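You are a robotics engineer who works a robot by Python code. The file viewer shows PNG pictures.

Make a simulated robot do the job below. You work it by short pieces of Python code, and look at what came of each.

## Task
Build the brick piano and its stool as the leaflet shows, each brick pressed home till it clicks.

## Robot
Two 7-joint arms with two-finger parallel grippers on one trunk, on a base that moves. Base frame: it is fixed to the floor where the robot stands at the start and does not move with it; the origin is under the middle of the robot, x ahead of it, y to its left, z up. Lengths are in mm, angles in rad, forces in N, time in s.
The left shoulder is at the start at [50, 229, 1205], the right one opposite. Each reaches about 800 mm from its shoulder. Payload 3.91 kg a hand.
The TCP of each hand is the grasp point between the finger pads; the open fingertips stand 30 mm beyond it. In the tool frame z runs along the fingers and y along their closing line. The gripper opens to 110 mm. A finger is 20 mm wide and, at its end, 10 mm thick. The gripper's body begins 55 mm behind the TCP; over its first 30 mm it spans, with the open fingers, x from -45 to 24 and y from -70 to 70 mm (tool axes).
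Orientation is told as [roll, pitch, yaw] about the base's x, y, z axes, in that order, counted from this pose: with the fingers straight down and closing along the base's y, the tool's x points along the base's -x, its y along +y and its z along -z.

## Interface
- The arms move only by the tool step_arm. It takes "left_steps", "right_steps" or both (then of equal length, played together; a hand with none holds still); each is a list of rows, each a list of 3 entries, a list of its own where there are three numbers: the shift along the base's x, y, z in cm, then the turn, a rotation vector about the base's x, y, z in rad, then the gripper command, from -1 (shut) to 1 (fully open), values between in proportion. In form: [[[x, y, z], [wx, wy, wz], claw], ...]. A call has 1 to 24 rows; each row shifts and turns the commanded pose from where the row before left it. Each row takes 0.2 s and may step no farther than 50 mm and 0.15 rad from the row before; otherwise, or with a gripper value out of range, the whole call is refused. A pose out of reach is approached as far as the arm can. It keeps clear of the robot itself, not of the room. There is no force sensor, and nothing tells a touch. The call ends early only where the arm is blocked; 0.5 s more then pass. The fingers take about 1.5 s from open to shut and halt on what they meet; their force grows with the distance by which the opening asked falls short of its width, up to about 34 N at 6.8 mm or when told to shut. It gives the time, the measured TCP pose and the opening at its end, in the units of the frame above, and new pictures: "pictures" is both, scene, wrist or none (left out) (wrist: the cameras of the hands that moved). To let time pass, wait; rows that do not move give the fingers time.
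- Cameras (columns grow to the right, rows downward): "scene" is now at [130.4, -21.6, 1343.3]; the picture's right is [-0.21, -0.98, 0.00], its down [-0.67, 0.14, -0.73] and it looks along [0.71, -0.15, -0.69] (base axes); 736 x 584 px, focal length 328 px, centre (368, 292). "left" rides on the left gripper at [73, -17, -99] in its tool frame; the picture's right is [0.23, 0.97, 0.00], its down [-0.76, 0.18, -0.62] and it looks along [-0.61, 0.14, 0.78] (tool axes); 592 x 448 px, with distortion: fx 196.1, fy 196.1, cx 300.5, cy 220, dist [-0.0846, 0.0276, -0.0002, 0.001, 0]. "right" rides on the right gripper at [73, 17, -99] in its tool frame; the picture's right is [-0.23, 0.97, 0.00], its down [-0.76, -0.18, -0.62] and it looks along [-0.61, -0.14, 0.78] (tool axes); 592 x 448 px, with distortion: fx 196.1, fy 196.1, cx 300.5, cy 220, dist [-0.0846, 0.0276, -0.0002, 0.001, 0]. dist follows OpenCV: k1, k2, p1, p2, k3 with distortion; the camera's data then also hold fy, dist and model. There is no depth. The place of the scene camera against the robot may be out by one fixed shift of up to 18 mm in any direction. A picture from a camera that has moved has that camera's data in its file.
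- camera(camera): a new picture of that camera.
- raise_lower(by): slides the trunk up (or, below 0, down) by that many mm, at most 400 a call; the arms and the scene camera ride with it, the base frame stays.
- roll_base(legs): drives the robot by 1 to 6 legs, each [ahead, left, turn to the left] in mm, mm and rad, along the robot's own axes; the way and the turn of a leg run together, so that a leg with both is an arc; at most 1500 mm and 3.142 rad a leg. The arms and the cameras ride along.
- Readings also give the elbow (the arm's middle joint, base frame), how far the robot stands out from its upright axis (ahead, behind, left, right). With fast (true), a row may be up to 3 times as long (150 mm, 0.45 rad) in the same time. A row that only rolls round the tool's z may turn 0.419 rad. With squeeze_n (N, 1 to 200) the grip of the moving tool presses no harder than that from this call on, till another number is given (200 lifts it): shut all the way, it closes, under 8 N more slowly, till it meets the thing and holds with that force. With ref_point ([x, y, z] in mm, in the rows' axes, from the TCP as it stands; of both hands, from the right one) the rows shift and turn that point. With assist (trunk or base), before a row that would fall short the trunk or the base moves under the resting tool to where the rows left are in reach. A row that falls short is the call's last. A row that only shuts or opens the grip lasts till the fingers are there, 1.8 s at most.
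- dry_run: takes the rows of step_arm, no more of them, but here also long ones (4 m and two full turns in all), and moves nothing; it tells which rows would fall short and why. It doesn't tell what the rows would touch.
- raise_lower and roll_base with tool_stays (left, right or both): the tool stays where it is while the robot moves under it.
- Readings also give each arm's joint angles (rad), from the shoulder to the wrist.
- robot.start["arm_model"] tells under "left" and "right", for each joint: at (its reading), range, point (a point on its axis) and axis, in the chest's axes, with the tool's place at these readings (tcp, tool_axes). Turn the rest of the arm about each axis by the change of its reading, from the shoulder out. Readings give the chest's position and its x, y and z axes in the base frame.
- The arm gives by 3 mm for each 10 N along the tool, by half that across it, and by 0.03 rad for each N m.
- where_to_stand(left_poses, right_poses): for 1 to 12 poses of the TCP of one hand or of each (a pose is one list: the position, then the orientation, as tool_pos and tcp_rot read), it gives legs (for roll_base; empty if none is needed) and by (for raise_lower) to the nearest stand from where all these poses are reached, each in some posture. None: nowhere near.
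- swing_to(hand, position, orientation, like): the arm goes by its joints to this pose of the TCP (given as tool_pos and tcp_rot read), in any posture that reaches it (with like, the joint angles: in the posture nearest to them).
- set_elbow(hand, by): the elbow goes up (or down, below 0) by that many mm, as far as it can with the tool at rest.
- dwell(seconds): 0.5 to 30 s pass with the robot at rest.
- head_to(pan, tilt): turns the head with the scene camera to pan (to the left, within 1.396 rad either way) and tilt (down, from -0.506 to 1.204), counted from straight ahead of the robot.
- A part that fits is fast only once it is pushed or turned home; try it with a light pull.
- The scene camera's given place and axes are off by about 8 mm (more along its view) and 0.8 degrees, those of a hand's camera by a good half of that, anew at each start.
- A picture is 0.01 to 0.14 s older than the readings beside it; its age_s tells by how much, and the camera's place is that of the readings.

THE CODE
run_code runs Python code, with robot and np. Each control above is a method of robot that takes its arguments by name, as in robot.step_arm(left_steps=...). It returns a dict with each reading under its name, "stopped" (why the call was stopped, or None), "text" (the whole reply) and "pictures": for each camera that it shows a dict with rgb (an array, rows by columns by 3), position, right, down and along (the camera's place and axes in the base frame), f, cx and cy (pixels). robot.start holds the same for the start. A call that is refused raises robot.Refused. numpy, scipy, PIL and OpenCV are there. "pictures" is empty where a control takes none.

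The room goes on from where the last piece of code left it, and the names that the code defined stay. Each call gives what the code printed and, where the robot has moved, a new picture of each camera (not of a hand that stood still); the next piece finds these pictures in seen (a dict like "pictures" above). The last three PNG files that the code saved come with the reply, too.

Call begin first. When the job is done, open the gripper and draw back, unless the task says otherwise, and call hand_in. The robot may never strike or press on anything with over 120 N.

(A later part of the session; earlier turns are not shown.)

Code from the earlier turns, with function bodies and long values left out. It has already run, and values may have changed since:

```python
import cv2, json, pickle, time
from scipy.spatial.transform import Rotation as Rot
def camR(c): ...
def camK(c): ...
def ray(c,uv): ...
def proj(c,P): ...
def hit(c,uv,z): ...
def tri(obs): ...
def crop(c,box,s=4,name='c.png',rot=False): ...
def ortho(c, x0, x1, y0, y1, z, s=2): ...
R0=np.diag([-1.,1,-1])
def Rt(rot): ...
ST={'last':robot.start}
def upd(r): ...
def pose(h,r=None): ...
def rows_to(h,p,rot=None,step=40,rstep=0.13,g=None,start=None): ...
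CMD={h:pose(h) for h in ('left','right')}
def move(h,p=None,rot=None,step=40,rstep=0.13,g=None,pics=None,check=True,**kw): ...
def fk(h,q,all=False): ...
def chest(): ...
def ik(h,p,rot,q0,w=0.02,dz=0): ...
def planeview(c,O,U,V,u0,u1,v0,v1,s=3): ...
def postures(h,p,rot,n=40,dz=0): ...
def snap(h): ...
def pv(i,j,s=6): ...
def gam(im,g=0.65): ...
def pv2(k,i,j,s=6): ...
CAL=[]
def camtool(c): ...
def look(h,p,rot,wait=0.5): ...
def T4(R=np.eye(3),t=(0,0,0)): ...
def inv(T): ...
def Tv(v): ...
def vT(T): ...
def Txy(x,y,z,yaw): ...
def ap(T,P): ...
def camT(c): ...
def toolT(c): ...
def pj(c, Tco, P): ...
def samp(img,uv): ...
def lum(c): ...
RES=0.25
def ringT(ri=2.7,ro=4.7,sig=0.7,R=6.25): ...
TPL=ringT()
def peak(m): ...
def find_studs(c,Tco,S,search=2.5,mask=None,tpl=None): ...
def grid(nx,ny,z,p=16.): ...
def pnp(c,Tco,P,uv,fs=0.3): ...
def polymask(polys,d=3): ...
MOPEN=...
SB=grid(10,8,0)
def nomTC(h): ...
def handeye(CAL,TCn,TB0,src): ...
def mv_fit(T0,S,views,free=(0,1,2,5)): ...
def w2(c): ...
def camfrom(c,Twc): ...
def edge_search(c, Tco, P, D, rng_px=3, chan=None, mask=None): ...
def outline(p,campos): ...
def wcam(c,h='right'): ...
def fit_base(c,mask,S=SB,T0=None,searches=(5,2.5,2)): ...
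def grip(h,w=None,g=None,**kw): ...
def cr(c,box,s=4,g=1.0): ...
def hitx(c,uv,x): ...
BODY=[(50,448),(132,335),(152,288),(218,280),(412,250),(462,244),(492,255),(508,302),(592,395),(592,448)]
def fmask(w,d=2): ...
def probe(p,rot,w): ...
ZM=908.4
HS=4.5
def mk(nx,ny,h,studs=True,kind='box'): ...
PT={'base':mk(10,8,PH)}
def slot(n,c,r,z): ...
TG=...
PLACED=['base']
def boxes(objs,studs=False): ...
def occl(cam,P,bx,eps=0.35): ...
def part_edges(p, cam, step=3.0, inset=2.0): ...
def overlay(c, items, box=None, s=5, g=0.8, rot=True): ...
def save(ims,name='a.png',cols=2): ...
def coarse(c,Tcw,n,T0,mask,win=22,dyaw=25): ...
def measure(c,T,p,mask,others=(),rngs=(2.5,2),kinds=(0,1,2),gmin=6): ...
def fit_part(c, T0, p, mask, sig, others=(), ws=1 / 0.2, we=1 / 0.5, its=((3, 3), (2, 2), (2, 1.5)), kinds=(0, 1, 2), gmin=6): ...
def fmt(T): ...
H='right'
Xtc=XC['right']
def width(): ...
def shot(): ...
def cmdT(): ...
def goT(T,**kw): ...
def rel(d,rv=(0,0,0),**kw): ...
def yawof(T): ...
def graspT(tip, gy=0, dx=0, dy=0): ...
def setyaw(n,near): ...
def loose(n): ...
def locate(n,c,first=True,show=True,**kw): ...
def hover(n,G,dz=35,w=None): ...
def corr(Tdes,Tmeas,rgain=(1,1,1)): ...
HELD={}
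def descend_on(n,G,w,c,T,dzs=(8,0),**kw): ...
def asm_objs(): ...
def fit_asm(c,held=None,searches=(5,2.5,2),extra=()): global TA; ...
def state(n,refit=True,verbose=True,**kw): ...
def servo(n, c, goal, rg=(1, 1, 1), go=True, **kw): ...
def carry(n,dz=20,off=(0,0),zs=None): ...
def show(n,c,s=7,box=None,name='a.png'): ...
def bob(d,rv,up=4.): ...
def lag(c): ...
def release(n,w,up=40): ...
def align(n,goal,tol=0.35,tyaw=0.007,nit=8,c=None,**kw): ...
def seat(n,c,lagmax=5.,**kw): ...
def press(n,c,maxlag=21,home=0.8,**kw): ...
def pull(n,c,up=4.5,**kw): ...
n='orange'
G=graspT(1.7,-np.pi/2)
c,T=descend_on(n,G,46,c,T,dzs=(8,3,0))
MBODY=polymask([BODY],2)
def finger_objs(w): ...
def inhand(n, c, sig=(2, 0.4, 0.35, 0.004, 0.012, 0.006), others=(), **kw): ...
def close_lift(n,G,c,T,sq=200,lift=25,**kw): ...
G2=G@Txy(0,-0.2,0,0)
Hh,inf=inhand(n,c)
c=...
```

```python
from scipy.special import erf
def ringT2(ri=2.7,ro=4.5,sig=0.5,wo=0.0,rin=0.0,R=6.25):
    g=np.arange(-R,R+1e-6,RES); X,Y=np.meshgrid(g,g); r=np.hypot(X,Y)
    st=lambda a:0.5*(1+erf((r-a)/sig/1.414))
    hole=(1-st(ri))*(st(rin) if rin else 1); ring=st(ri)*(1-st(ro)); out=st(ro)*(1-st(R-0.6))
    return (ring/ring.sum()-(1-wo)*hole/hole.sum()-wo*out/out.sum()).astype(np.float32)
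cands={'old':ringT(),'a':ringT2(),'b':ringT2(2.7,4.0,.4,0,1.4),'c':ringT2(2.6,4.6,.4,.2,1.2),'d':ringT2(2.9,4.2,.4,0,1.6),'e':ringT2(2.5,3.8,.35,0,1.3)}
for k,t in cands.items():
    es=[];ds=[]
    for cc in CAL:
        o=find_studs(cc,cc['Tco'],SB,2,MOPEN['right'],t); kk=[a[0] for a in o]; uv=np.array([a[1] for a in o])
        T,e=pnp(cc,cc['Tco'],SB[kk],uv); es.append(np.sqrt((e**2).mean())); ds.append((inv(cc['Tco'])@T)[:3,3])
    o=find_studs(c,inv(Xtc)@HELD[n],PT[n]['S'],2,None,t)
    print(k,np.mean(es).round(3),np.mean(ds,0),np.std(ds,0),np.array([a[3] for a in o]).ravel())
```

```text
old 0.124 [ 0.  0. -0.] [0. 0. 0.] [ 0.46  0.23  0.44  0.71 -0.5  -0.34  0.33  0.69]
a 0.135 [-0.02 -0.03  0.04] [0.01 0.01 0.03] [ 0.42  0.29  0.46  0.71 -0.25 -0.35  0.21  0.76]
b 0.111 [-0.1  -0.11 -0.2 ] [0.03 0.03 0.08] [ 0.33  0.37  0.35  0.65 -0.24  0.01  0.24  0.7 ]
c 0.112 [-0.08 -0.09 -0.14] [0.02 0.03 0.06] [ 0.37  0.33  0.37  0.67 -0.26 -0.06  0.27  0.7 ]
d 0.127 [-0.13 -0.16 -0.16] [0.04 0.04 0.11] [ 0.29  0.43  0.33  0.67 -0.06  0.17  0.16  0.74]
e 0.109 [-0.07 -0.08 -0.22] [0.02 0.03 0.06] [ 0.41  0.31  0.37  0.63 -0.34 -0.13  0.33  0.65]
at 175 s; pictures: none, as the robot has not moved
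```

```python
TPL_OLD=TPL; TPL=cands['b']
def inhand(n,c,sig=(2,.4,.3,.003,.004,.005),others=(),**kw):
    Rr=np.abs(HELD[n][:3,:3].T).round(); sg=np.r_[Rr@np.array(sig[:3]),Rr@np.array(sig[3:])]
    w=2*float(np.abs(HELD[n][1,:2])@[PT[n]['hx'],PT[n]['hy']]) if PT[n]['kind']!='cyl' else 15.7
    kw.setdefault('ws',4)
    T,inf=fit_part(c,inv(Xtc)@HELD[n],PT[n],MBODY,sg,list(others)+finger_objs(w+0.6),**kw)
    return Xtc@T,inf
def coarse(c,Tcw,n,T0,mask,win=22,dyaw=25):
    p=PT[n]; S=p['S']; R=win+np.linalg.norm(S[:,:2],axis=1).max()+8; res=0.5
    g=np.arange(-R,R+1e-6,res); X,Y=np.meshgrid(g,g); P=np.stack([X+T0[0,3],Y+T0[1,3],0*X+T0[2,3]+p['h']+HS],-1)
    uv=pj(c,Tcw,P).reshape(X.shape+(2,)); im=samp(lum(c),uv)
    m=cv2.filter2D(im,-1,np.ascontiguousarray(TPL_OLD[1::2,1::2])*4); m=np.clip(m,-0.1,0.35)
    m[samp(mask.astype(np.float32),uv)>0.3]=0
    best=(-1e9,); y0=vT(T0)[5]; k=int(win/res); c0=len(g)//2
    for yaw in y0+np.radians(np.arange(-dyaw,dyaw+0.1,1.0)):
        q=np.round(ap(Txy(0,0,0,yaw),S)[:,:2]/res).astype(int)
        acc=sum(m[c0+j-k:c0+j+k+1,c0+i-k:c0+i+k+1] for i,j in q); a=np.unravel_index(acc.argmax(),acc.shape)
        if acc[a]>best[0]: best=(acc[a],Txy(T0[0,3]+g[c0-k+a[1]],T0[1,3]+g[c0-k+a[0]],T0[2,3],yaw))
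    return best[1],best[0]/len(S)
G2=G@Txy(0.3,0,0,0); G2[2,3]=32.6; HELD[n]=inv(G2)
c,ok=align(n,(0,0.15,6.3),tyaw=0.01); print(ok)
if ok: c=seat(n,c,lagmax=4)
show(n,c,s=8)
```

```text
E [0.91 2.01 10.69 | -10 3 -5] | hand [-0.03 0.33 32.65 | 1 1 -1573] | lag 0.5 | asm 46 0.1 [566.55 -615.16 908.33 | 0 -1 -104] (4, 0.33, 38, 0.25)
E [-1.04 0.97 6.72 | -1 3 -5] | hand [-0.03 0.23 32.64 | 1 2 -1571] | lag 0.7 | asm 45 0.09 [567.03 -614.31 908.18 | -1 -1 -102] (4, 0.32, 42, 0.29)
E [-0.95 -0.48 5.52 | -1 3 -6] | hand [-0.01 0.29 32.65 | 1 2 -1571] | lag 0.9 | asm 45 0.08 [566.95 -614.68 909.09 | -1 -1 -106] (4, 0.29, 40, 0.31)
E [-0.08 0.52 5.29 | 0 3 -6] | hand [-0.02 0.28 32.72 | 1 1 -1571] | lag -1.4 | asm 44 0.07 [566.38 -614.67 907.73 | -1 -1 -104] (4, 0.29, 42, 0.29)
E [0.93 0.64 7.54 | -0 4 -5] | hand [-0.04 0.26 32.66 | 1 1 -1572] | lag 0.4 | asm 46 0.1 [566.65 -614.49 908.37 | 0 -1 -105] (4, 0.26, 41, 0.29)
E [0.10 -0.50 7.05 | -0 3 -6] | hand [-0.03 0.24 32.64 | 1 2 -1571] | lag 0.4 | asm 44 0.09 [566.21 -615.18 907.63 | 1 -1 -104] (4, 0.29, 40, 0.29)
E [-0.01 -0.55 5.79 | -0 2 -5] | hand [-0.03 0.27 32.65 | 1 2 -1571] | lag 1.7 | asm 45 0.09 [566.66 -614.88 909.42 | 0 -2 -103] (4, 0.3, 39, 0.28)
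E [-0.19 0.04 6.38 | 0 2 -6] | hand [-0.03 0.25 32.68 | 1 1 -1571] | lag 2.0 | asm 45 0.11 [567.24 -614.86 909.67 | 1 -2 -103] (4, 0.3, 42, 0.3)
True
E [-0.04 0.70 4.81 | 0 2 -5] | hand [-0.02 0.28 32.72 | 1 1 -1571] | lag -0.0 | asm 43 0.08 [567.35 -614.20 907.66 | 0 -2 -104] (4, 0.26, 42, 0.28)
E [0.03 -0.21 3.27 | -0 3 -5] | hand [-0.02 0.27 32.73 | 1 1 -1571] | lag 0.5 | asm 44 0.08 [566.83 -614.60 908.25 | 1 -1 -105] (4, 0.16, 43, 0.26)
E [0.02 -0.21 3.01 | -0 3 -3] | hand [-0.03 0.30 32.78 | 1 0 -1572] | lag 1.8 | asm 44 0.1 [566.49 -614.61 908.26 | 0 -3 -106] (4, 0.18, 43, 0.28)
E [0.04 -0.24 2.86 | -0 -1 -3] | hand [-0.04 0.30 32.80 | 1 1 -1571] | lag 3.2 | asm 44 0.11 [566.33 -614.51 908.23 | 0 -1 -107] (4, 0.17, 43, 0.29)
E [0.03 -0.26 2.61 | -0 -3 -2] | hand [-0.03 0.32 32.78 | 1 1 -1572] | lag 4.3 | asm 44 0.09 [566.77 -614.39 908.07 | -0 -2 -108] (4, 0.23, 43, 0.27)
E [-0.01 -0.23 2.49 | -0 -4 -3] | hand [-0.00 0.32 32.76 | 1 1 -1571] | lag 5.5 | asm 44 0.09 [566.74 -614.39 908.01 | 1 -1 -108] (4, 0.28, 43, 0.32)
at 187 s; pictures: scene, right, a.png
```

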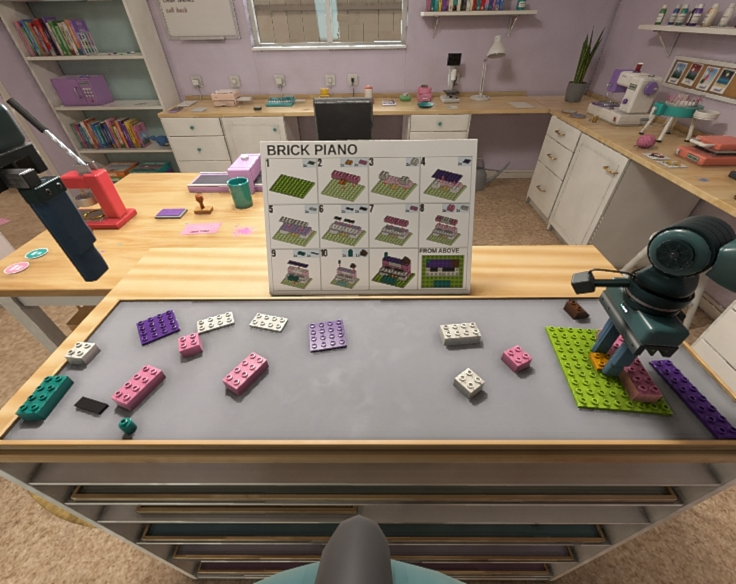

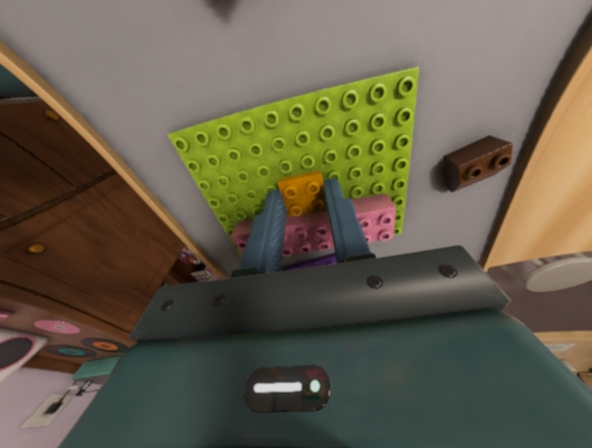

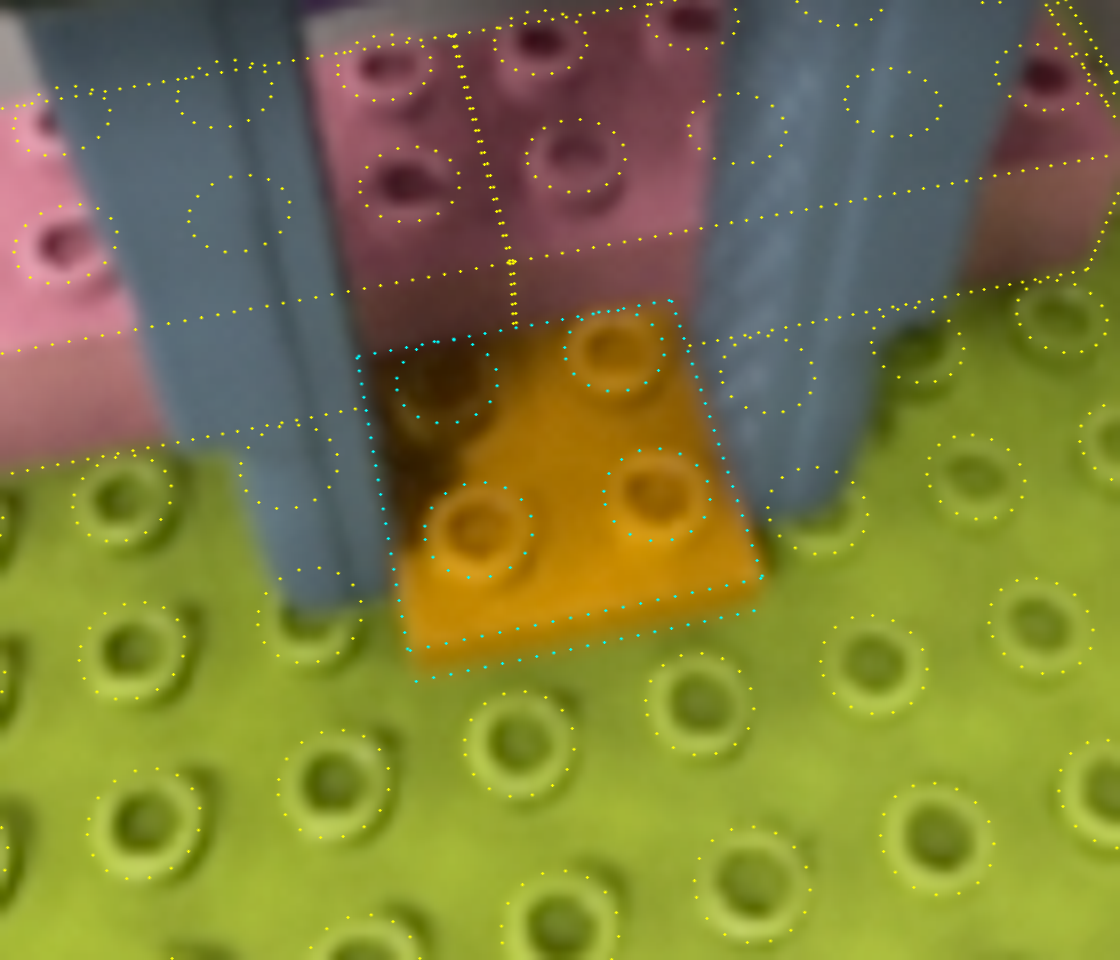

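```python
def tstate(n,verbose=True):
    c=shot(); Ta,inf=fit_asm(c,None,extra=[] if n in PLACED else [(TG[n]@Txy(0,0,z,0),PT[n]) for z in (0,5)])
    P=inv(TG[n])@inv(Ta)@inv(Xtc); top=PT[n]['h']+(HS if len(PT[n]['S']) else 0)
    c.update(Ta=Ta,P=P,gap=P[2,3]-30-top)
    if verbose: print('tool',fmt(P@inv(T4(R0))),'gap %.2f'%c['gap'],'| lag %.1f'%lag(c),'| asm',inf['n'],inf['e'],inf['W'])
    return c
def tservo(n,c,G,gap):
    top=PT[n]['h']+(HS if len(PT[n]['S']) else 0)
    Gd=G.copy(); Gd[2,3]=top+30+gap
    D=inv(c['Tcw'])@c['Ta']@TG[n]@Gd; d,rv=corr(D,c['Tw']); rv[:2]*=(np.abs(rv[:2])>0.006); rel(d,rv,step=8)
def top_press(n,G,maxlag=20,home=0.7,extra=2):
    c=tstate(n); tservo(n,c,G,9); c=tstate(n); tservo(n,c,G,5.5); c=tstate(n); l0=lag(c)
    while (c['gap']>home or lag(c)-l0<2) and lag(c)-l0<maxlag-1:
        rel([0,0,-min(3 if lag(c)-l0<9 else 2,maxlag-(lag(c)-l0))]); c=tstate(n)
        if c['gap']<-1.5: print('too deep?'); break
    ok=c['gap']<=home
    if ok and extra: rel([0,0,-min(extra,max(0,maxlag-(lag(c)-l0)))]); c=tstate(n)
    rel([0,0,lag(c)-l0+8],step=5)
    return c,ok
def let_go(n,c,w,up):
    rel([0,0,max(0,lag(c)-c.get('l0',1)-1.5)],step=3); grip(H,w); rel([0,0,up],step=5)
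def check(n,c=None,verbose=True,sig=(.5,.5,3,.05,.05,.02),z0=1.5,**kw):
    # measure a part that lies on the model, against its target
    c=c or shot(); was=n in PLACED
    if was: PLACED.remove(n)
    try:
        Ta,inf=fit_asm(c,None,extra=[(TG[n]@Txy(0,0,z,0),PT[n]) for z in (0,5)])
        T,i2=fit_part(c,Ta@TG[n]@Txy(0,0,z0,0),PT[n],c['mask'],sig,[(Ta@T,p) for T,p in asm_objs()],its=((3,3),(2,2),(2,1.5)),**kw)
    finally:
        if was: PLACED.append(n)
    E=inv(TG[n])@inv(Ta)@T; c.update(Ta=Ta,Hh=Xtc@T,E=E)
    if verbose: print('check',n,fmt(E),i2,inf['n'],inf['e'])
    return c
let_go(n,c,44,16)
c=check(n,z0=3); im1=show(n,c,name=None)
grip(H,8)
c,ok=top_press(n,graspT(0,-np.pi/2),maxlag=14); print('home',ok)
grip(H,60); c=check(n); save([im1,show(n,c,name=None)])
```

```text
check orange [-0.19 -0.34 2.35 | -17 20 -8] {'ns': 4, 'es': 0.21, 'ne': 42, 'ee': 0.28} 48 0.11
tool [-5.81 -0.58 46.74 | 0 5 -1573] gap 5.84 | lag -0.0 | asm 51 0.09 [572.13 -614.05 908.99 | 1 0 -107]
tool [-0.17 -0.13 50.88 | -1 5 -1574] gap 9.98 | lag -0.2 | asm 51 0.09 [571.61 -613.54 907.79 | -0 -1 -106]
tool [-0.18 0.04 45.48 | -0 5 -1565] gap 4.58 | lag -1.0 | asm 51 0.1 [571.55 -613.82 907.97 | 0 -1 -107]
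tool [0.82 0.28 43.09 | -2 5 -1564] gap 2.19 | lag 0.4 | asm 50 0.1 [572.01 -613.44 908.73 | 0 -1 -107]
tool [0.75 0.32 43.03 | -1 2 -1565] gap 2.13 | lag 3.4 | asm 50 0.11 [572.00 -613.48 908.76 | 1 -1 -107]
tool [0.73 0.20 42.92 | 1 3 -1564] gap 2.02 | lag 6.1 | asm 50 0.09 [572.78 -613.21 908.59 | 1 -1 -106]
tool [0.59 0.25 40.26 | 3 -0 -1564] gap -0.64 | lag 5.7 | asm 50 0.09 [571.64 -614.12 907.83 | -1 -0 -105]
tool [0.55 0.28 40.20 | 4 -2 -1564] gap -0.70 | lag 7.6 | asm 50 0.1 [571.69 -614.15 907.85 | -1 -0 -105]
home True
check orange [-0.16 -0.22 -0.36 | 2 13 -3] {'ns': 4, 'es': 0.11, 'ne': 42, 'ee': 0.18} 48 0.11
at 196 s; pictures: scene, right, a.png
```

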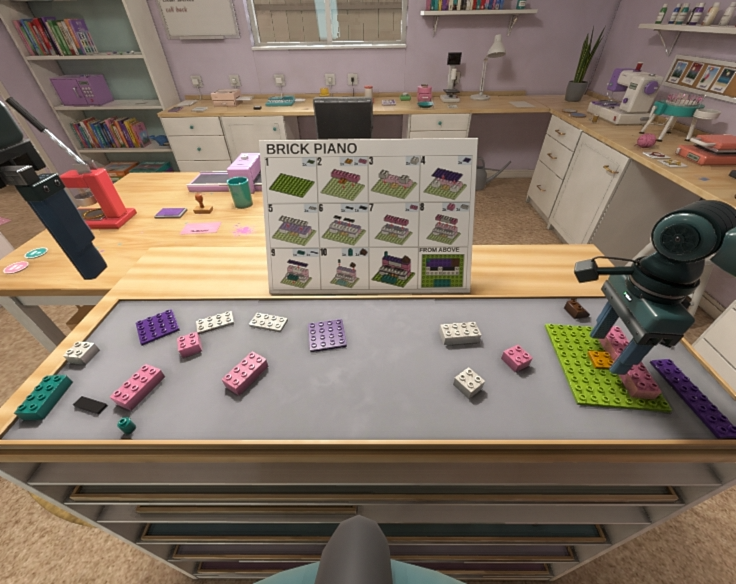

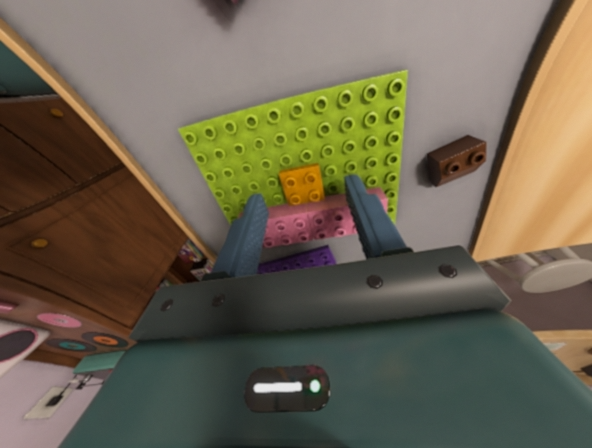

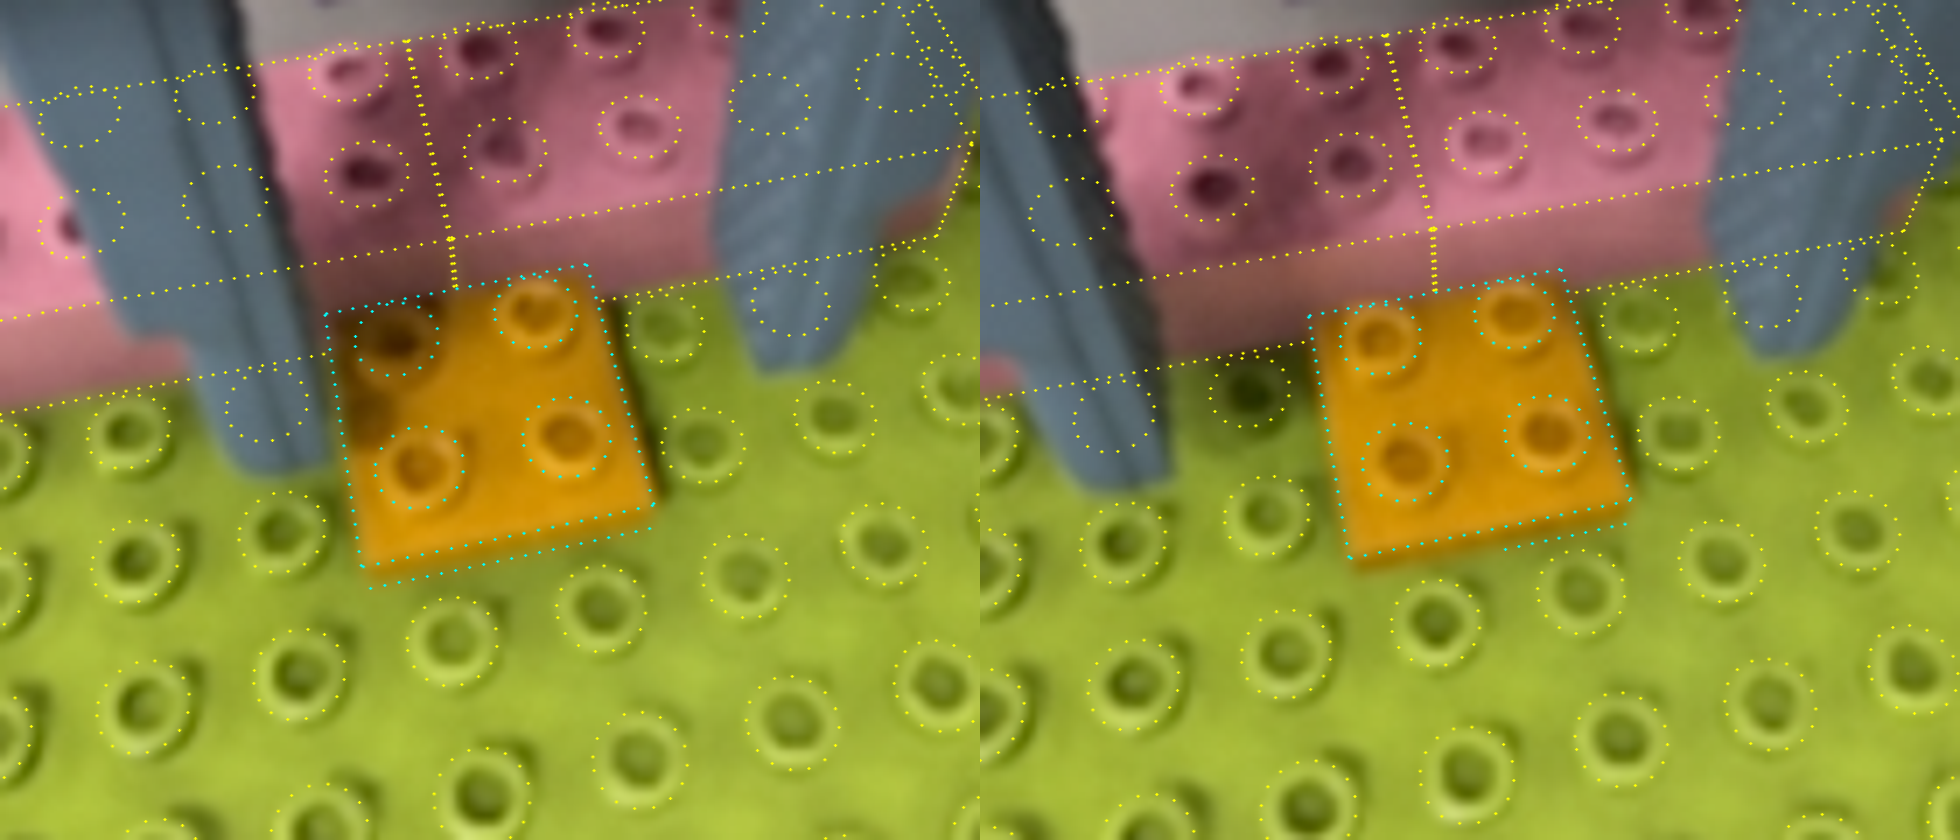

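```python
PLACED.append(n); rel([0,0,30])
def fetch(n,G,near,wopen,whover=70,dzs=(8,0),**kw):
    setyaw(n,near); hover(n,G,30,w=whover)
    c=shot(); T=locate(n,c,**kw); im=overlay(c,[(T,PT[n],(0,255,255))],s=5)
    return c,T,im
def bring(n,off,over,low=10,**kw):
    carry(n,over+6,off=off)
    c=state(n,**kw); servo(n,c,(off[0],off[1],over)); c=state(n,**kw)
    for k in range(3):
        if np.abs(c['E'][:2,3]-off).max()<1.1 and abs(yawof(c['E']))<0.015: break
        d,rv=servo(n,c,(off[0],off[1],over),go=False); bob(d*0.8,rv*0.8); c=state(n,**kw)
    else:
        if np.abs(c['E'][:2,3]-off).max()>1.5: raise RuntimeError('not lined up')
    if over>low: 
        rel([0,0,low-c['E'][2,3]],step=6); c=state(n,**kw)
    return c
n='white22b'; G=graspT(8,-np.pi/2)
c,T,im=fetch(n,G,0.6,48); 
c,T=descend_on(n,G,48,c,T)
c=close_lift(n,G,c,T)
c=bring(n,(0,2.2),27)
save([im,show(n,c,s=5,name=None)])
```

```text
white22b at [530.98 -389.48 908.76 | 0 -1 628] score 0.14 {'ns': 4, 'es': 0.22, 'ne': 55, 'ee': 0.17}
 dz 8 tool in part [1.37 -0.54 47.35 | 2 -4 -1577] read z 955.5
 dz 0 tool in part [-0.05 0.66 39.49 | 2 -6 -1568] read z 947.9
width 30.4
held: tool in part [0.35 1.29 39.51 | 1 -1 -1576] {'ns': 4, 'es': 0.79, 'ne': 49, 'ee': 0.32} width 30.4
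E [0.65 2.33 33.06 | 6 8 -0] | hand [0.06 1.32 39.25 | -1 -4 -1576] | lag -0.5 | asm 47 0.12 [571.75 -614.66 908.00 | -0 -1 -108] (4, 0.48, 55, 0.26)
E [0.38 2.84 26.96 | -2 -1 -1] | hand [0.07 1.38 39.24 | -1 -4 -1576] | lag -0.1 | asm 48 0.13 [570.67 -614.86 908.47 | -1 -2 -106] (4, 0.55, 55, 0.3)
E [-0.44 4.15 9.54 | -10 1 -1] | hand [0.01 0.89 39.25 | 4 1 -1576] | lag -0.6 | asm 47 0.09 [571.94 -614.58 908.42 | -1 -2 -107] (4, 0.4, 55, 0.2)
at 208 s; pictures: scene, right, a.png
```

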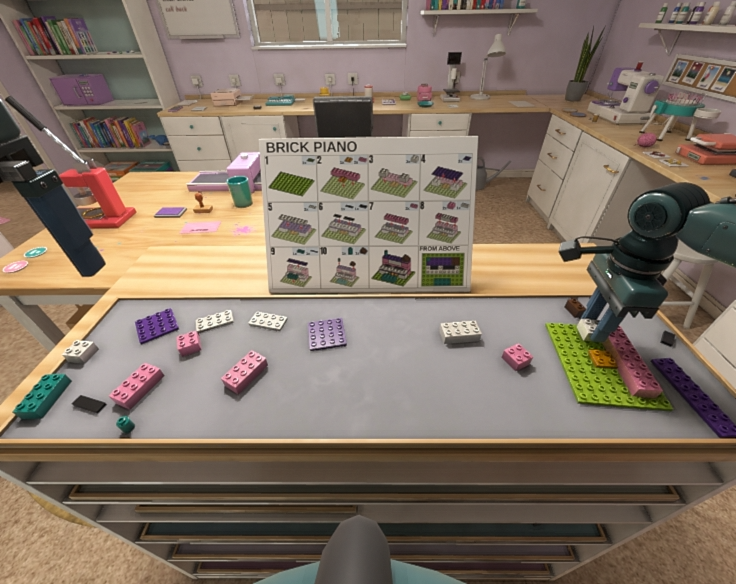

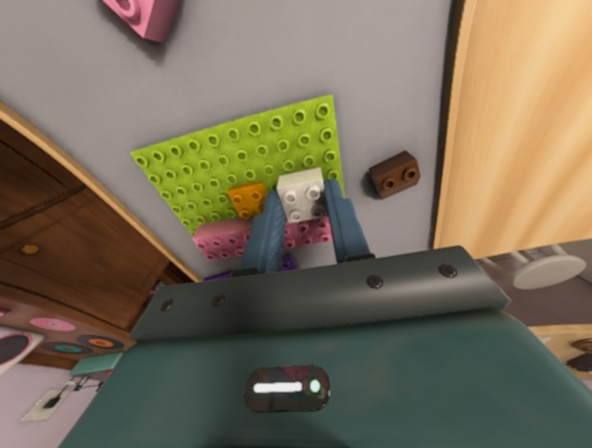

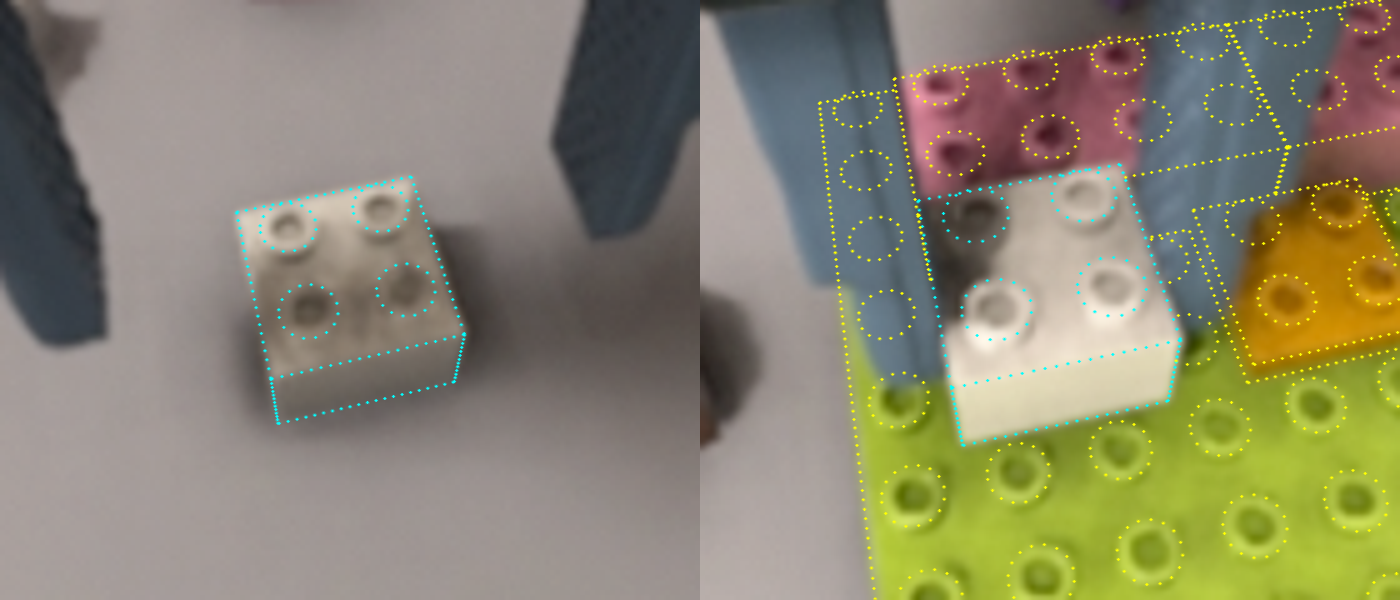

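```python
def finish(n,c,goal=(0,0),tol=0.4,tyaw=0.008,maxlag=21,**kw):
    c,ok=align(n,(goal[0],goal[1],6.3),tol=tol,tyaw=tyaw,c=c,**kw); print('aligned',ok)
    if not ok: return c,False
    c=seat(n,c,**kw); c,ok=press(n,c,maxlag=maxlag,**kw); print('home',ok)
    if ok: ok=pull(n,c,**kw)
    return c,ok
c,ok=finish(n,c,(0,0.1),tyaw=0.012); print(ok)
show(n,c,s=7)
```

```text
E [0.07 -0.18 7.53 | 4 2 -1] | hand [0.02 0.92 39.27 | 4 2 -1575] | lag 0.0 | asm 47 0.1 [571.63 -614.63 907.75 | -1 -3 -108] (4, 0.37, 55, 0.25)
E [0.25 -0.07 6.28 | 3 0 -0] | hand [0.01 0.86 39.25 | 5 2 -1576] | lag 0.8 | asm 48 0.13 [572.09 -615.23 908.52 | -1 -3 -106] (4, 0.34, 55, 0.29)
aligned True
E [0.25 -0.09 4.71 | 3 1 -0] | hand [0.02 0.94 39.26 | 4 1 -1576] | lag 0.2 | asm 48 0.11 [571.06 -614.73 908.02 | -1 -3 -107] (4, 0.36, 55, 0.27)
E [0.14 0.98 3.63 | 3 2 0] | hand [0.01 0.89 39.24 | 4 2 -1576] | lag 1.1 | asm 48 0.12 [570.73 -614.72 908.49 | -1 -3 -107] (4, 0.42, 55, 0.24)
E [0.12 1.02 3.59 | 3 1 0] | hand [0.02 0.92 39.28 | 4 2 -1576] | lag 2.5 | asm 48 0.12 [570.75 -614.74 908.46 | -1 -3 -107] (4, 0.41, 55, 0.21)
E [0.12 1.02 3.64 | 4 0 0] | hand [0.03 0.91 39.28 | 4 2 -1576] | lag 3.6 | asm 48 0.13 [571.31 -614.95 907.90 | -2 -4 -106] (4, 0.38, 55, 0.23)
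E [0.13 1.01 3.61 | 3 1 -0] | hand [0.03 0.93 39.27 | 4 1 -1576] | lag 6.1 | asm 48 0.11 [570.98 -614.97 909.02 | -1 -2 -106] (4, 0.4, 55, 0.21)
not engaged
home False
False
at 213 s; pictures: scene, right, a.png
```

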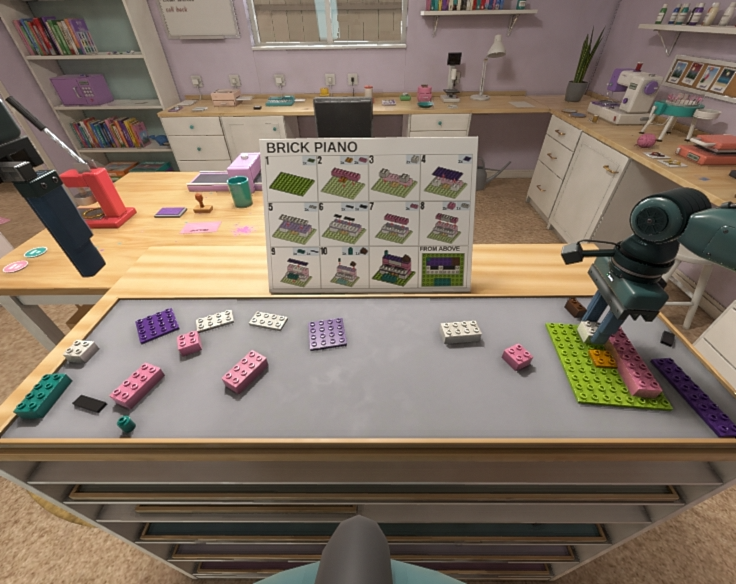

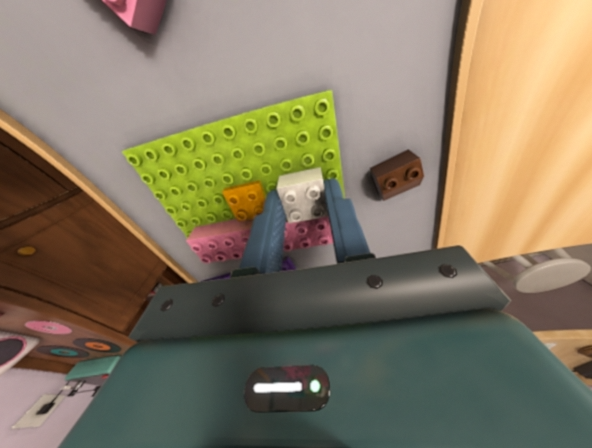

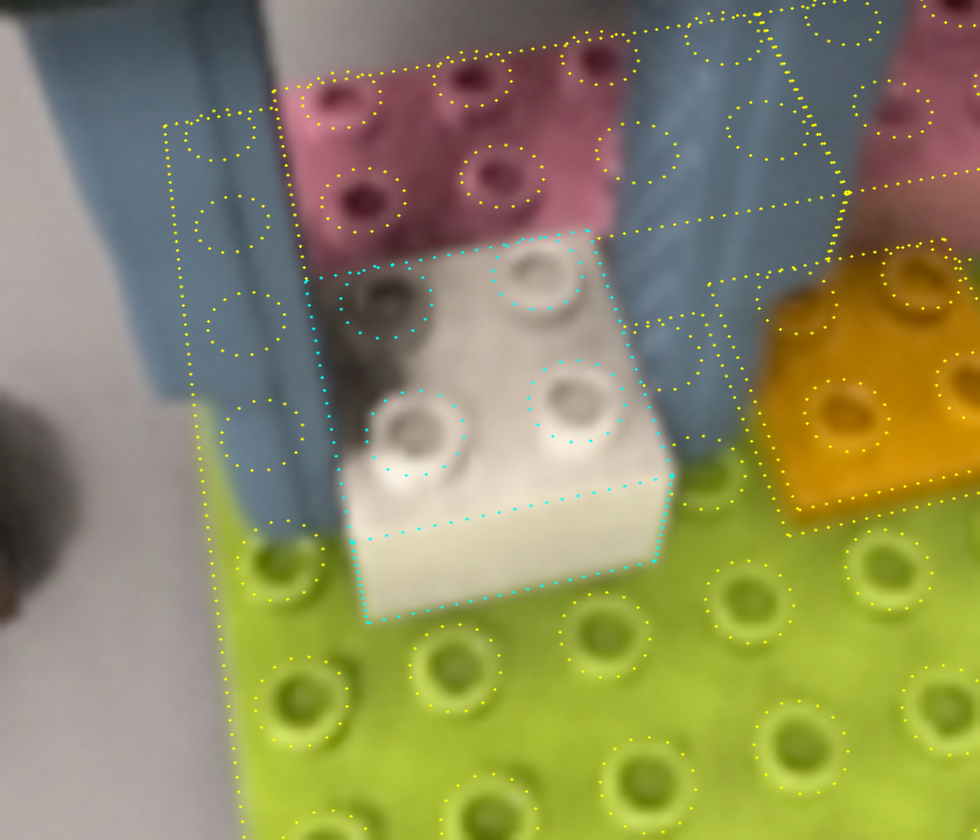

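```python
def seat(n,c,goal=(0,0),lagmax=4.,tol=0.55,l0=None,**kw):
    l0=lag(c) if l0 is None else l0
    l0=float(np.clip(l0,-1.5,2.0)); goal=np.array(goal[:2],float)
    for k in range(20):
        e=c['E'][:2,3]-goal; load=lag(c)-l0
        if c['E'][2,3]<0.8: break
        if np.abs(e).max()<tol:
            if load>lagmax-1: break
            rel([0,0,-1.3])
        else:
            d=-(inv(c['Tcw'])@c['Ta']@TG[n])[:3,:2]@e; d[2]=0
            if load>1.5: rel([0,0,load-0.7])
            rel(d*0.7+[0,0,-0.3])
        c=state(n,**kw)
    c['l0']=l0; return c
def finish(n,c,goal=(0,0),tol=0.4,tyaw=0.008,maxlag=21,hz=6.0,**kw):
    c,ok=align(n,(goal[0],goal[1],hz),tol=tol,tyaw=tyaw,c=c,**kw); print('aligned',ok)
    if not ok: return c,False
    c=seat(n,c,goal,**kw); c,ok=press(n,c,maxlag=maxlag,**kw); print('home',ok)
    if ok: ok=pull(n,c,**kw)
    return c,ok
c=seat(n,c,(0,-0.1),l0=0.5)
c,ok=press(n,c); print('home',ok)
if ok: ok=pull(n,c)
show(n,c,s=7)
```

```text
E [-0.09 -0.37 3.15 | 3 1 3] | hand [0.01 0.87 39.26 | 5 2 -1576] | lag 0.7 | asm 48 0.13 [571.07 -615.64 908.69 | -0 -3 -110] (4, 0.32, 55, 0.22)
E [-0.11 -0.41 2.84 | 4 0 2] | hand [0.02 0.92 39.27 | 4 2 -1576] | lag 1.7 | asm 48 0.12 [571.20 -615.69 908.67 | -1 -3 -109] (4, 0.33, 55, 0.25)
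E [-0.12 -0.41 2.59 | 3 -0 1] | hand [0.03 0.90 39.30 | 5 2 -1575] | lag 2.9 | asm 48 0.13 [571.16 -615.66 908.75 | -1 -3 -109] (4, 0.32, 55, 0.21)
E [-0.10 -0.41 2.45 | 4 -0 2] | hand [0.02 0.93 39.28 | 4 2 -1576] | lag 3.8 | asm 48 0.13 [572.11 -615.39 908.47 | -1 -4 -109] (4, 0.34, 55, 0.25)
E [-0.13 -0.38 2.22 | 3 -2 1] | hand [0.02 0.85 39.26 | 5 3 -1576] | lag 6.6 | asm 48 0.11 [572.19 -615.42 908.52 | -1 -4 -109] (4, 0.37, 55, 0.23)
E [-0.08 -0.17 -0.51 | 5 -2 0] | hand [0.02 0.79 39.26 | 2 1 -1574] | lag 7.2 | asm 48 0.11 [571.24 -615.85 908.90 | -3 -3 -112] (4, 0.3, 45, 0.16)
E [-0.09 -0.16 -0.52 | 3 -1 1] | hand [0.02 0.78 39.24 | 3 0 -1575] | lag 9.2 | asm 48 0.1 [571.33 -615.84 908.91 | -2 -3 -111] (4, 0.33, 45, 0.15)
E [-0.08 -0.18 -0.58 | 3 0 0] | hand [0.01 0.78 39.27 | 3 1 -1575] | lag 1.5 | asm 48 0.08 [571.31 -615.79 908.93 | -2 -3 -111] (4, 0.3, 45, 0.15)
home True
E [-0.08 -0.19 -0.53 | 4 1 0] | hand [0.00 0.79 39.25 | 3 0 -1575] | lag -0.5 | asm 48 0.1 [572.02 -613.47 911.43 | -0 -3 -106] (4, 0.32, 45, 0.15)
pull: hand rose 2.5, part against the model 0.05
at 218 s; pictures: scene, right, a.png
```

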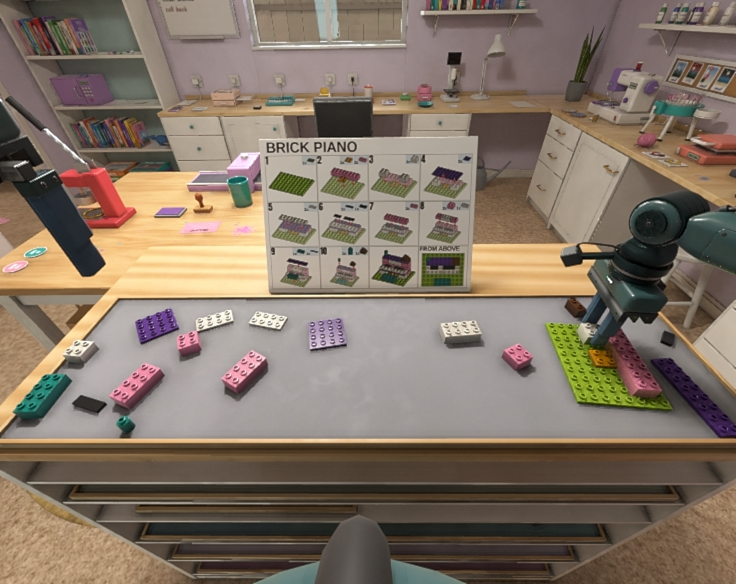

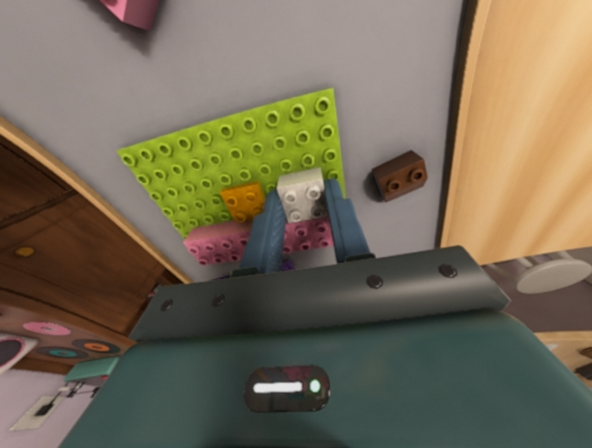

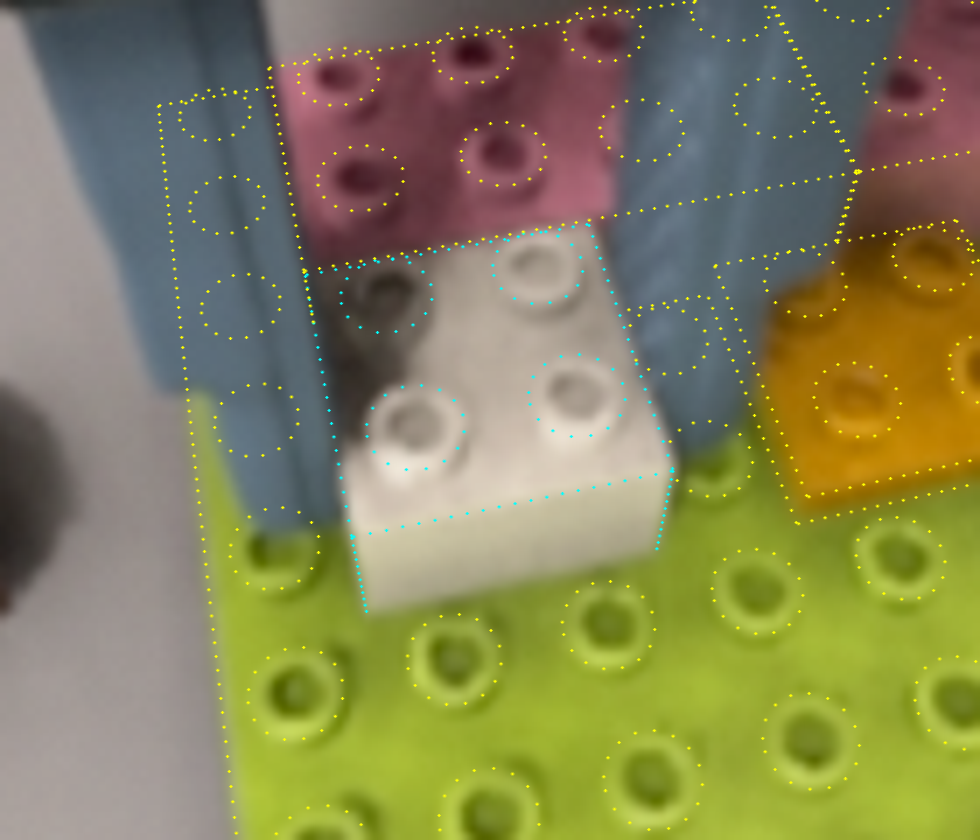

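```python
release(n,38); rel([0,0,60])
r=upd(robot.head_to(pan=1.3,tilt=0.6)); a=r['pictures']['scene']['rgb']
r=upd(robot.head_to(pan=0,tilt=0.72))
save(a)
```

```text
at 225 s; pictures: scene, right, a.png
```

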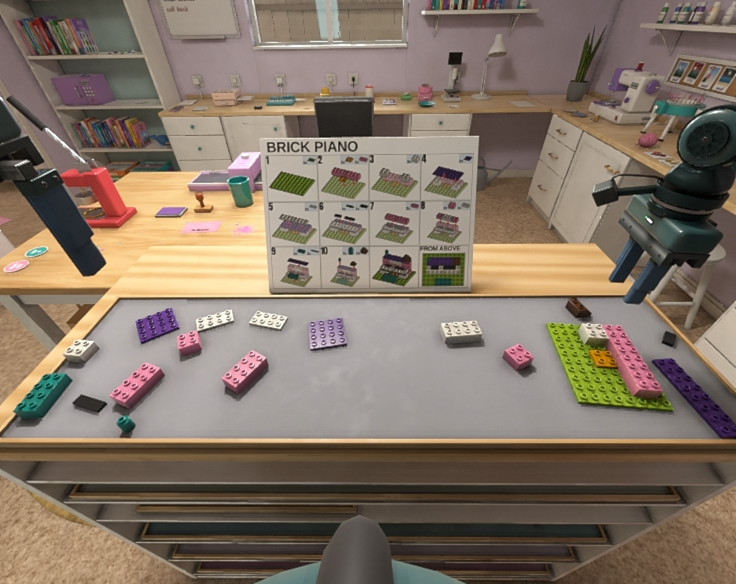

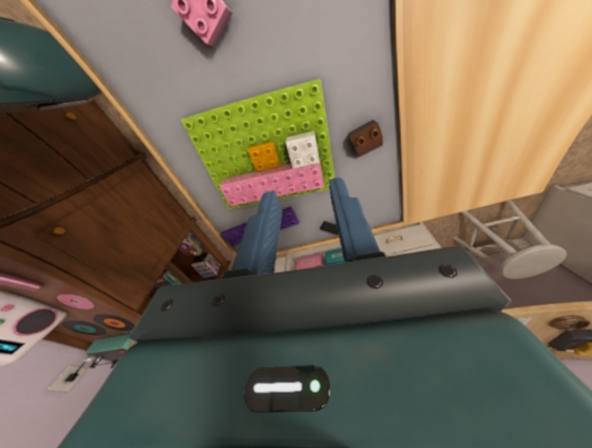

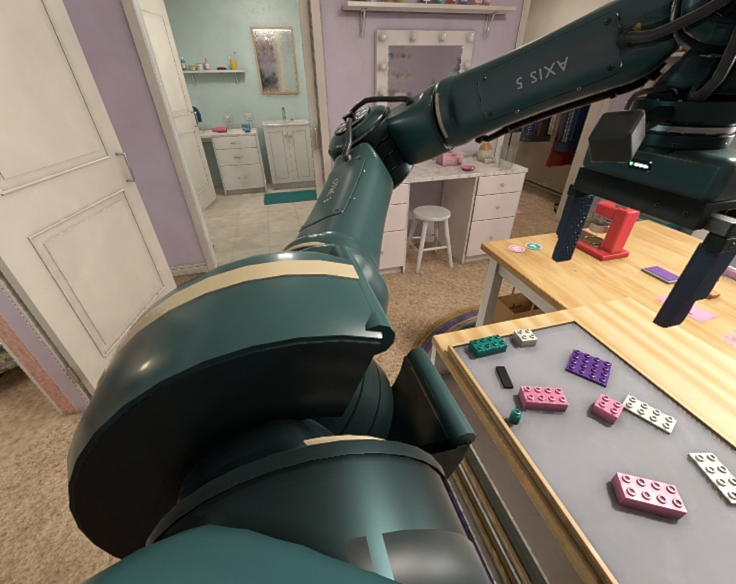

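```python
def drive(y,x=112.):
    if CMD[H][0][2]<1055: rel([0,0,1060-CMD[H][0][2]],step=25)
    r0=ST['last']; bx,by,bh=r0['robot x, y, heading']
    d=np.array([x-bx,y-by]); a=np.cos(bh)*d[0]+np.sin(bh)*d[1]; l=-np.sin(bh)*d[0]+np.cos(bh)*d[1]
    r=upd(robot.roll_base(legs=[[float(a),float(l),float(-bh) if abs(bh)>0.01 else 0.]]))
    for h in ('left','right'):
        p0,q0=pose(h,r0); p1,q1=pose(h,r); dy=(q1*q0.inv()).as_rotvec()[2]
        p,q=CMD[h]; CMD[h]=(np.array([p1[0],p1[1],p[2]]),Rot.from_rotvec([0,0,dy])*q)
    print('base at',r['robot x, y, heading'])
    if r.get('stopped'): raise RuntimeError(r['text'])
HOME_Y=-237.
move(H,[560,-480,1060],[0,0,0])
drive(200)
n='white22a'; G=graspT(8,-np.pi/2)
c,T,im=fetch(n,G,np.pi,48); save(im); print(ST['last']['right_joint angles'])
```

```text
base at [110.0, 209.0, 0.006]
white22a at [596.08 249.79 907.97 | 1 -3 3007] score 0.19 {'ns': 4, 'es': 0.24, 'ne': 55, 'ee': 0.22}
[1.386, 0.108, -1.44, 1.356, 1.363, -1.641, -0.333]
at 237 s; pictures: scene, right, left, a.png
```

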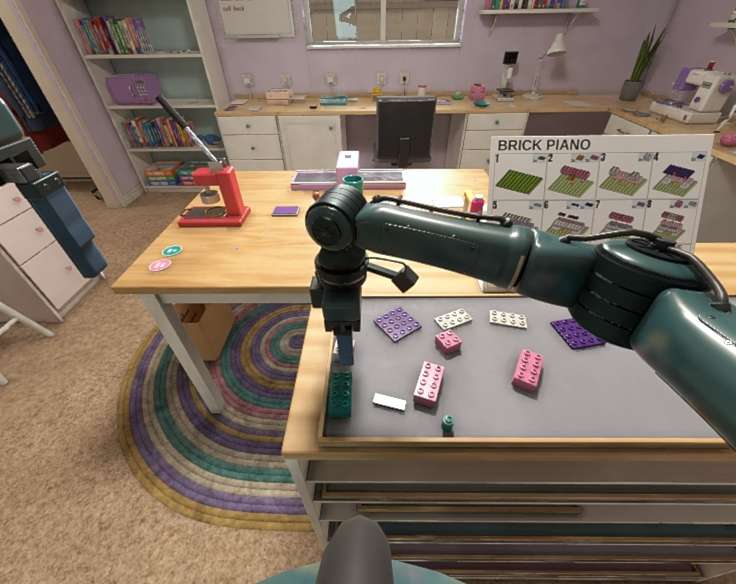

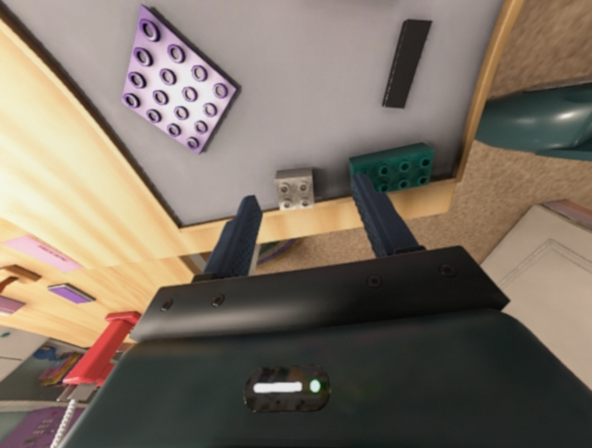

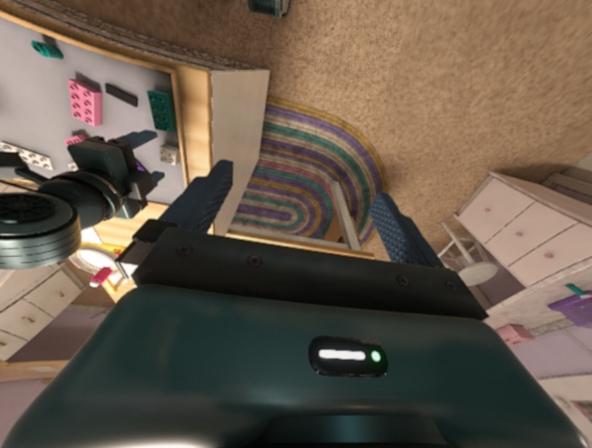

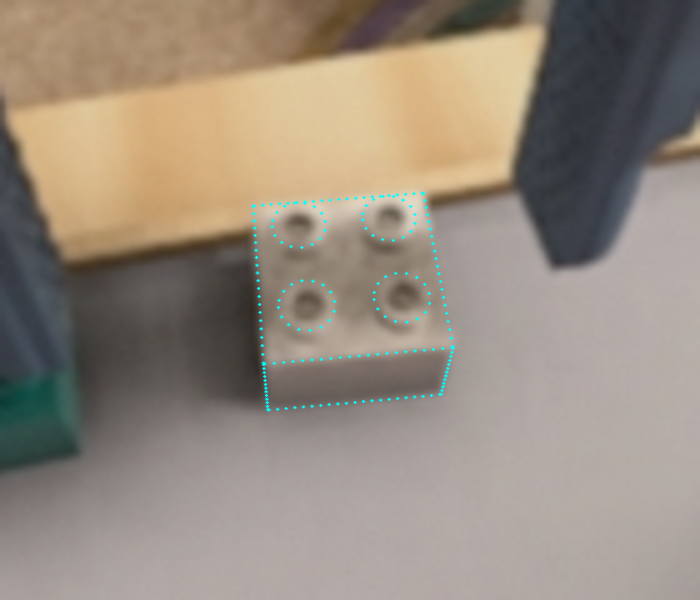

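```python
c,T=descend_on(n,G,46,c,T)
c=close_lift(n,G,c,T,lift=30)
rel([0,0,1060-CMD[H][0][2]],step=25)
move(H,[560,-60,1060],[0,0,0])
drive(HOME_Y)
c=bring(n,(0,2.2),27)
show(n,c,s=7)
```

```text
dz 8 tool in part [-0.03 -1.97 46.82 | -2 -2 -1576] read z 955.2
 dz 0 tool in part [-0.00 1.14 37.58 | 3 5 -1572] read z 946.5
width 30.6
held: tool in part [0.42 1.33 37.93 | -0 3 -1567] {'ns': 4, 'es': 0.37, 'ne': 48, 'ee': 0.33} width 30.6
base at [112.5, -236.0, -0.002]
E [-0.61 2.87 34.05 | 8 7 3] | hand [-0.09 0.48 38.47 | -3 0 -1572] | lag 2.1 | asm 49 0.11 [570.81 -614.08 908.95 | -0 -1 -109] (4, 0.8, 55, 0.24)
E [0.01 3.06 27.95 | -0 2 -3] | hand [-0.09 0.52 38.55 | -3 -0 -1573] | lag 2.0 | asm 50 0.11 [571.36 -613.78 907.88 | 0 -2 -110] (4, 0.74, 55, 0.23)
E [0.69 2.13 9.26 | -9 3 -2] | hand [-0.13 -0.15 38.71 | 4 7 -1573] | lag 1.9 | asm 48 0.1 [571.90 -614.13 908.30 | 0 -1 -109] (4, 0.34, 54, 0.24)
at 256 s; pictures: scene, right, left, a.png
```

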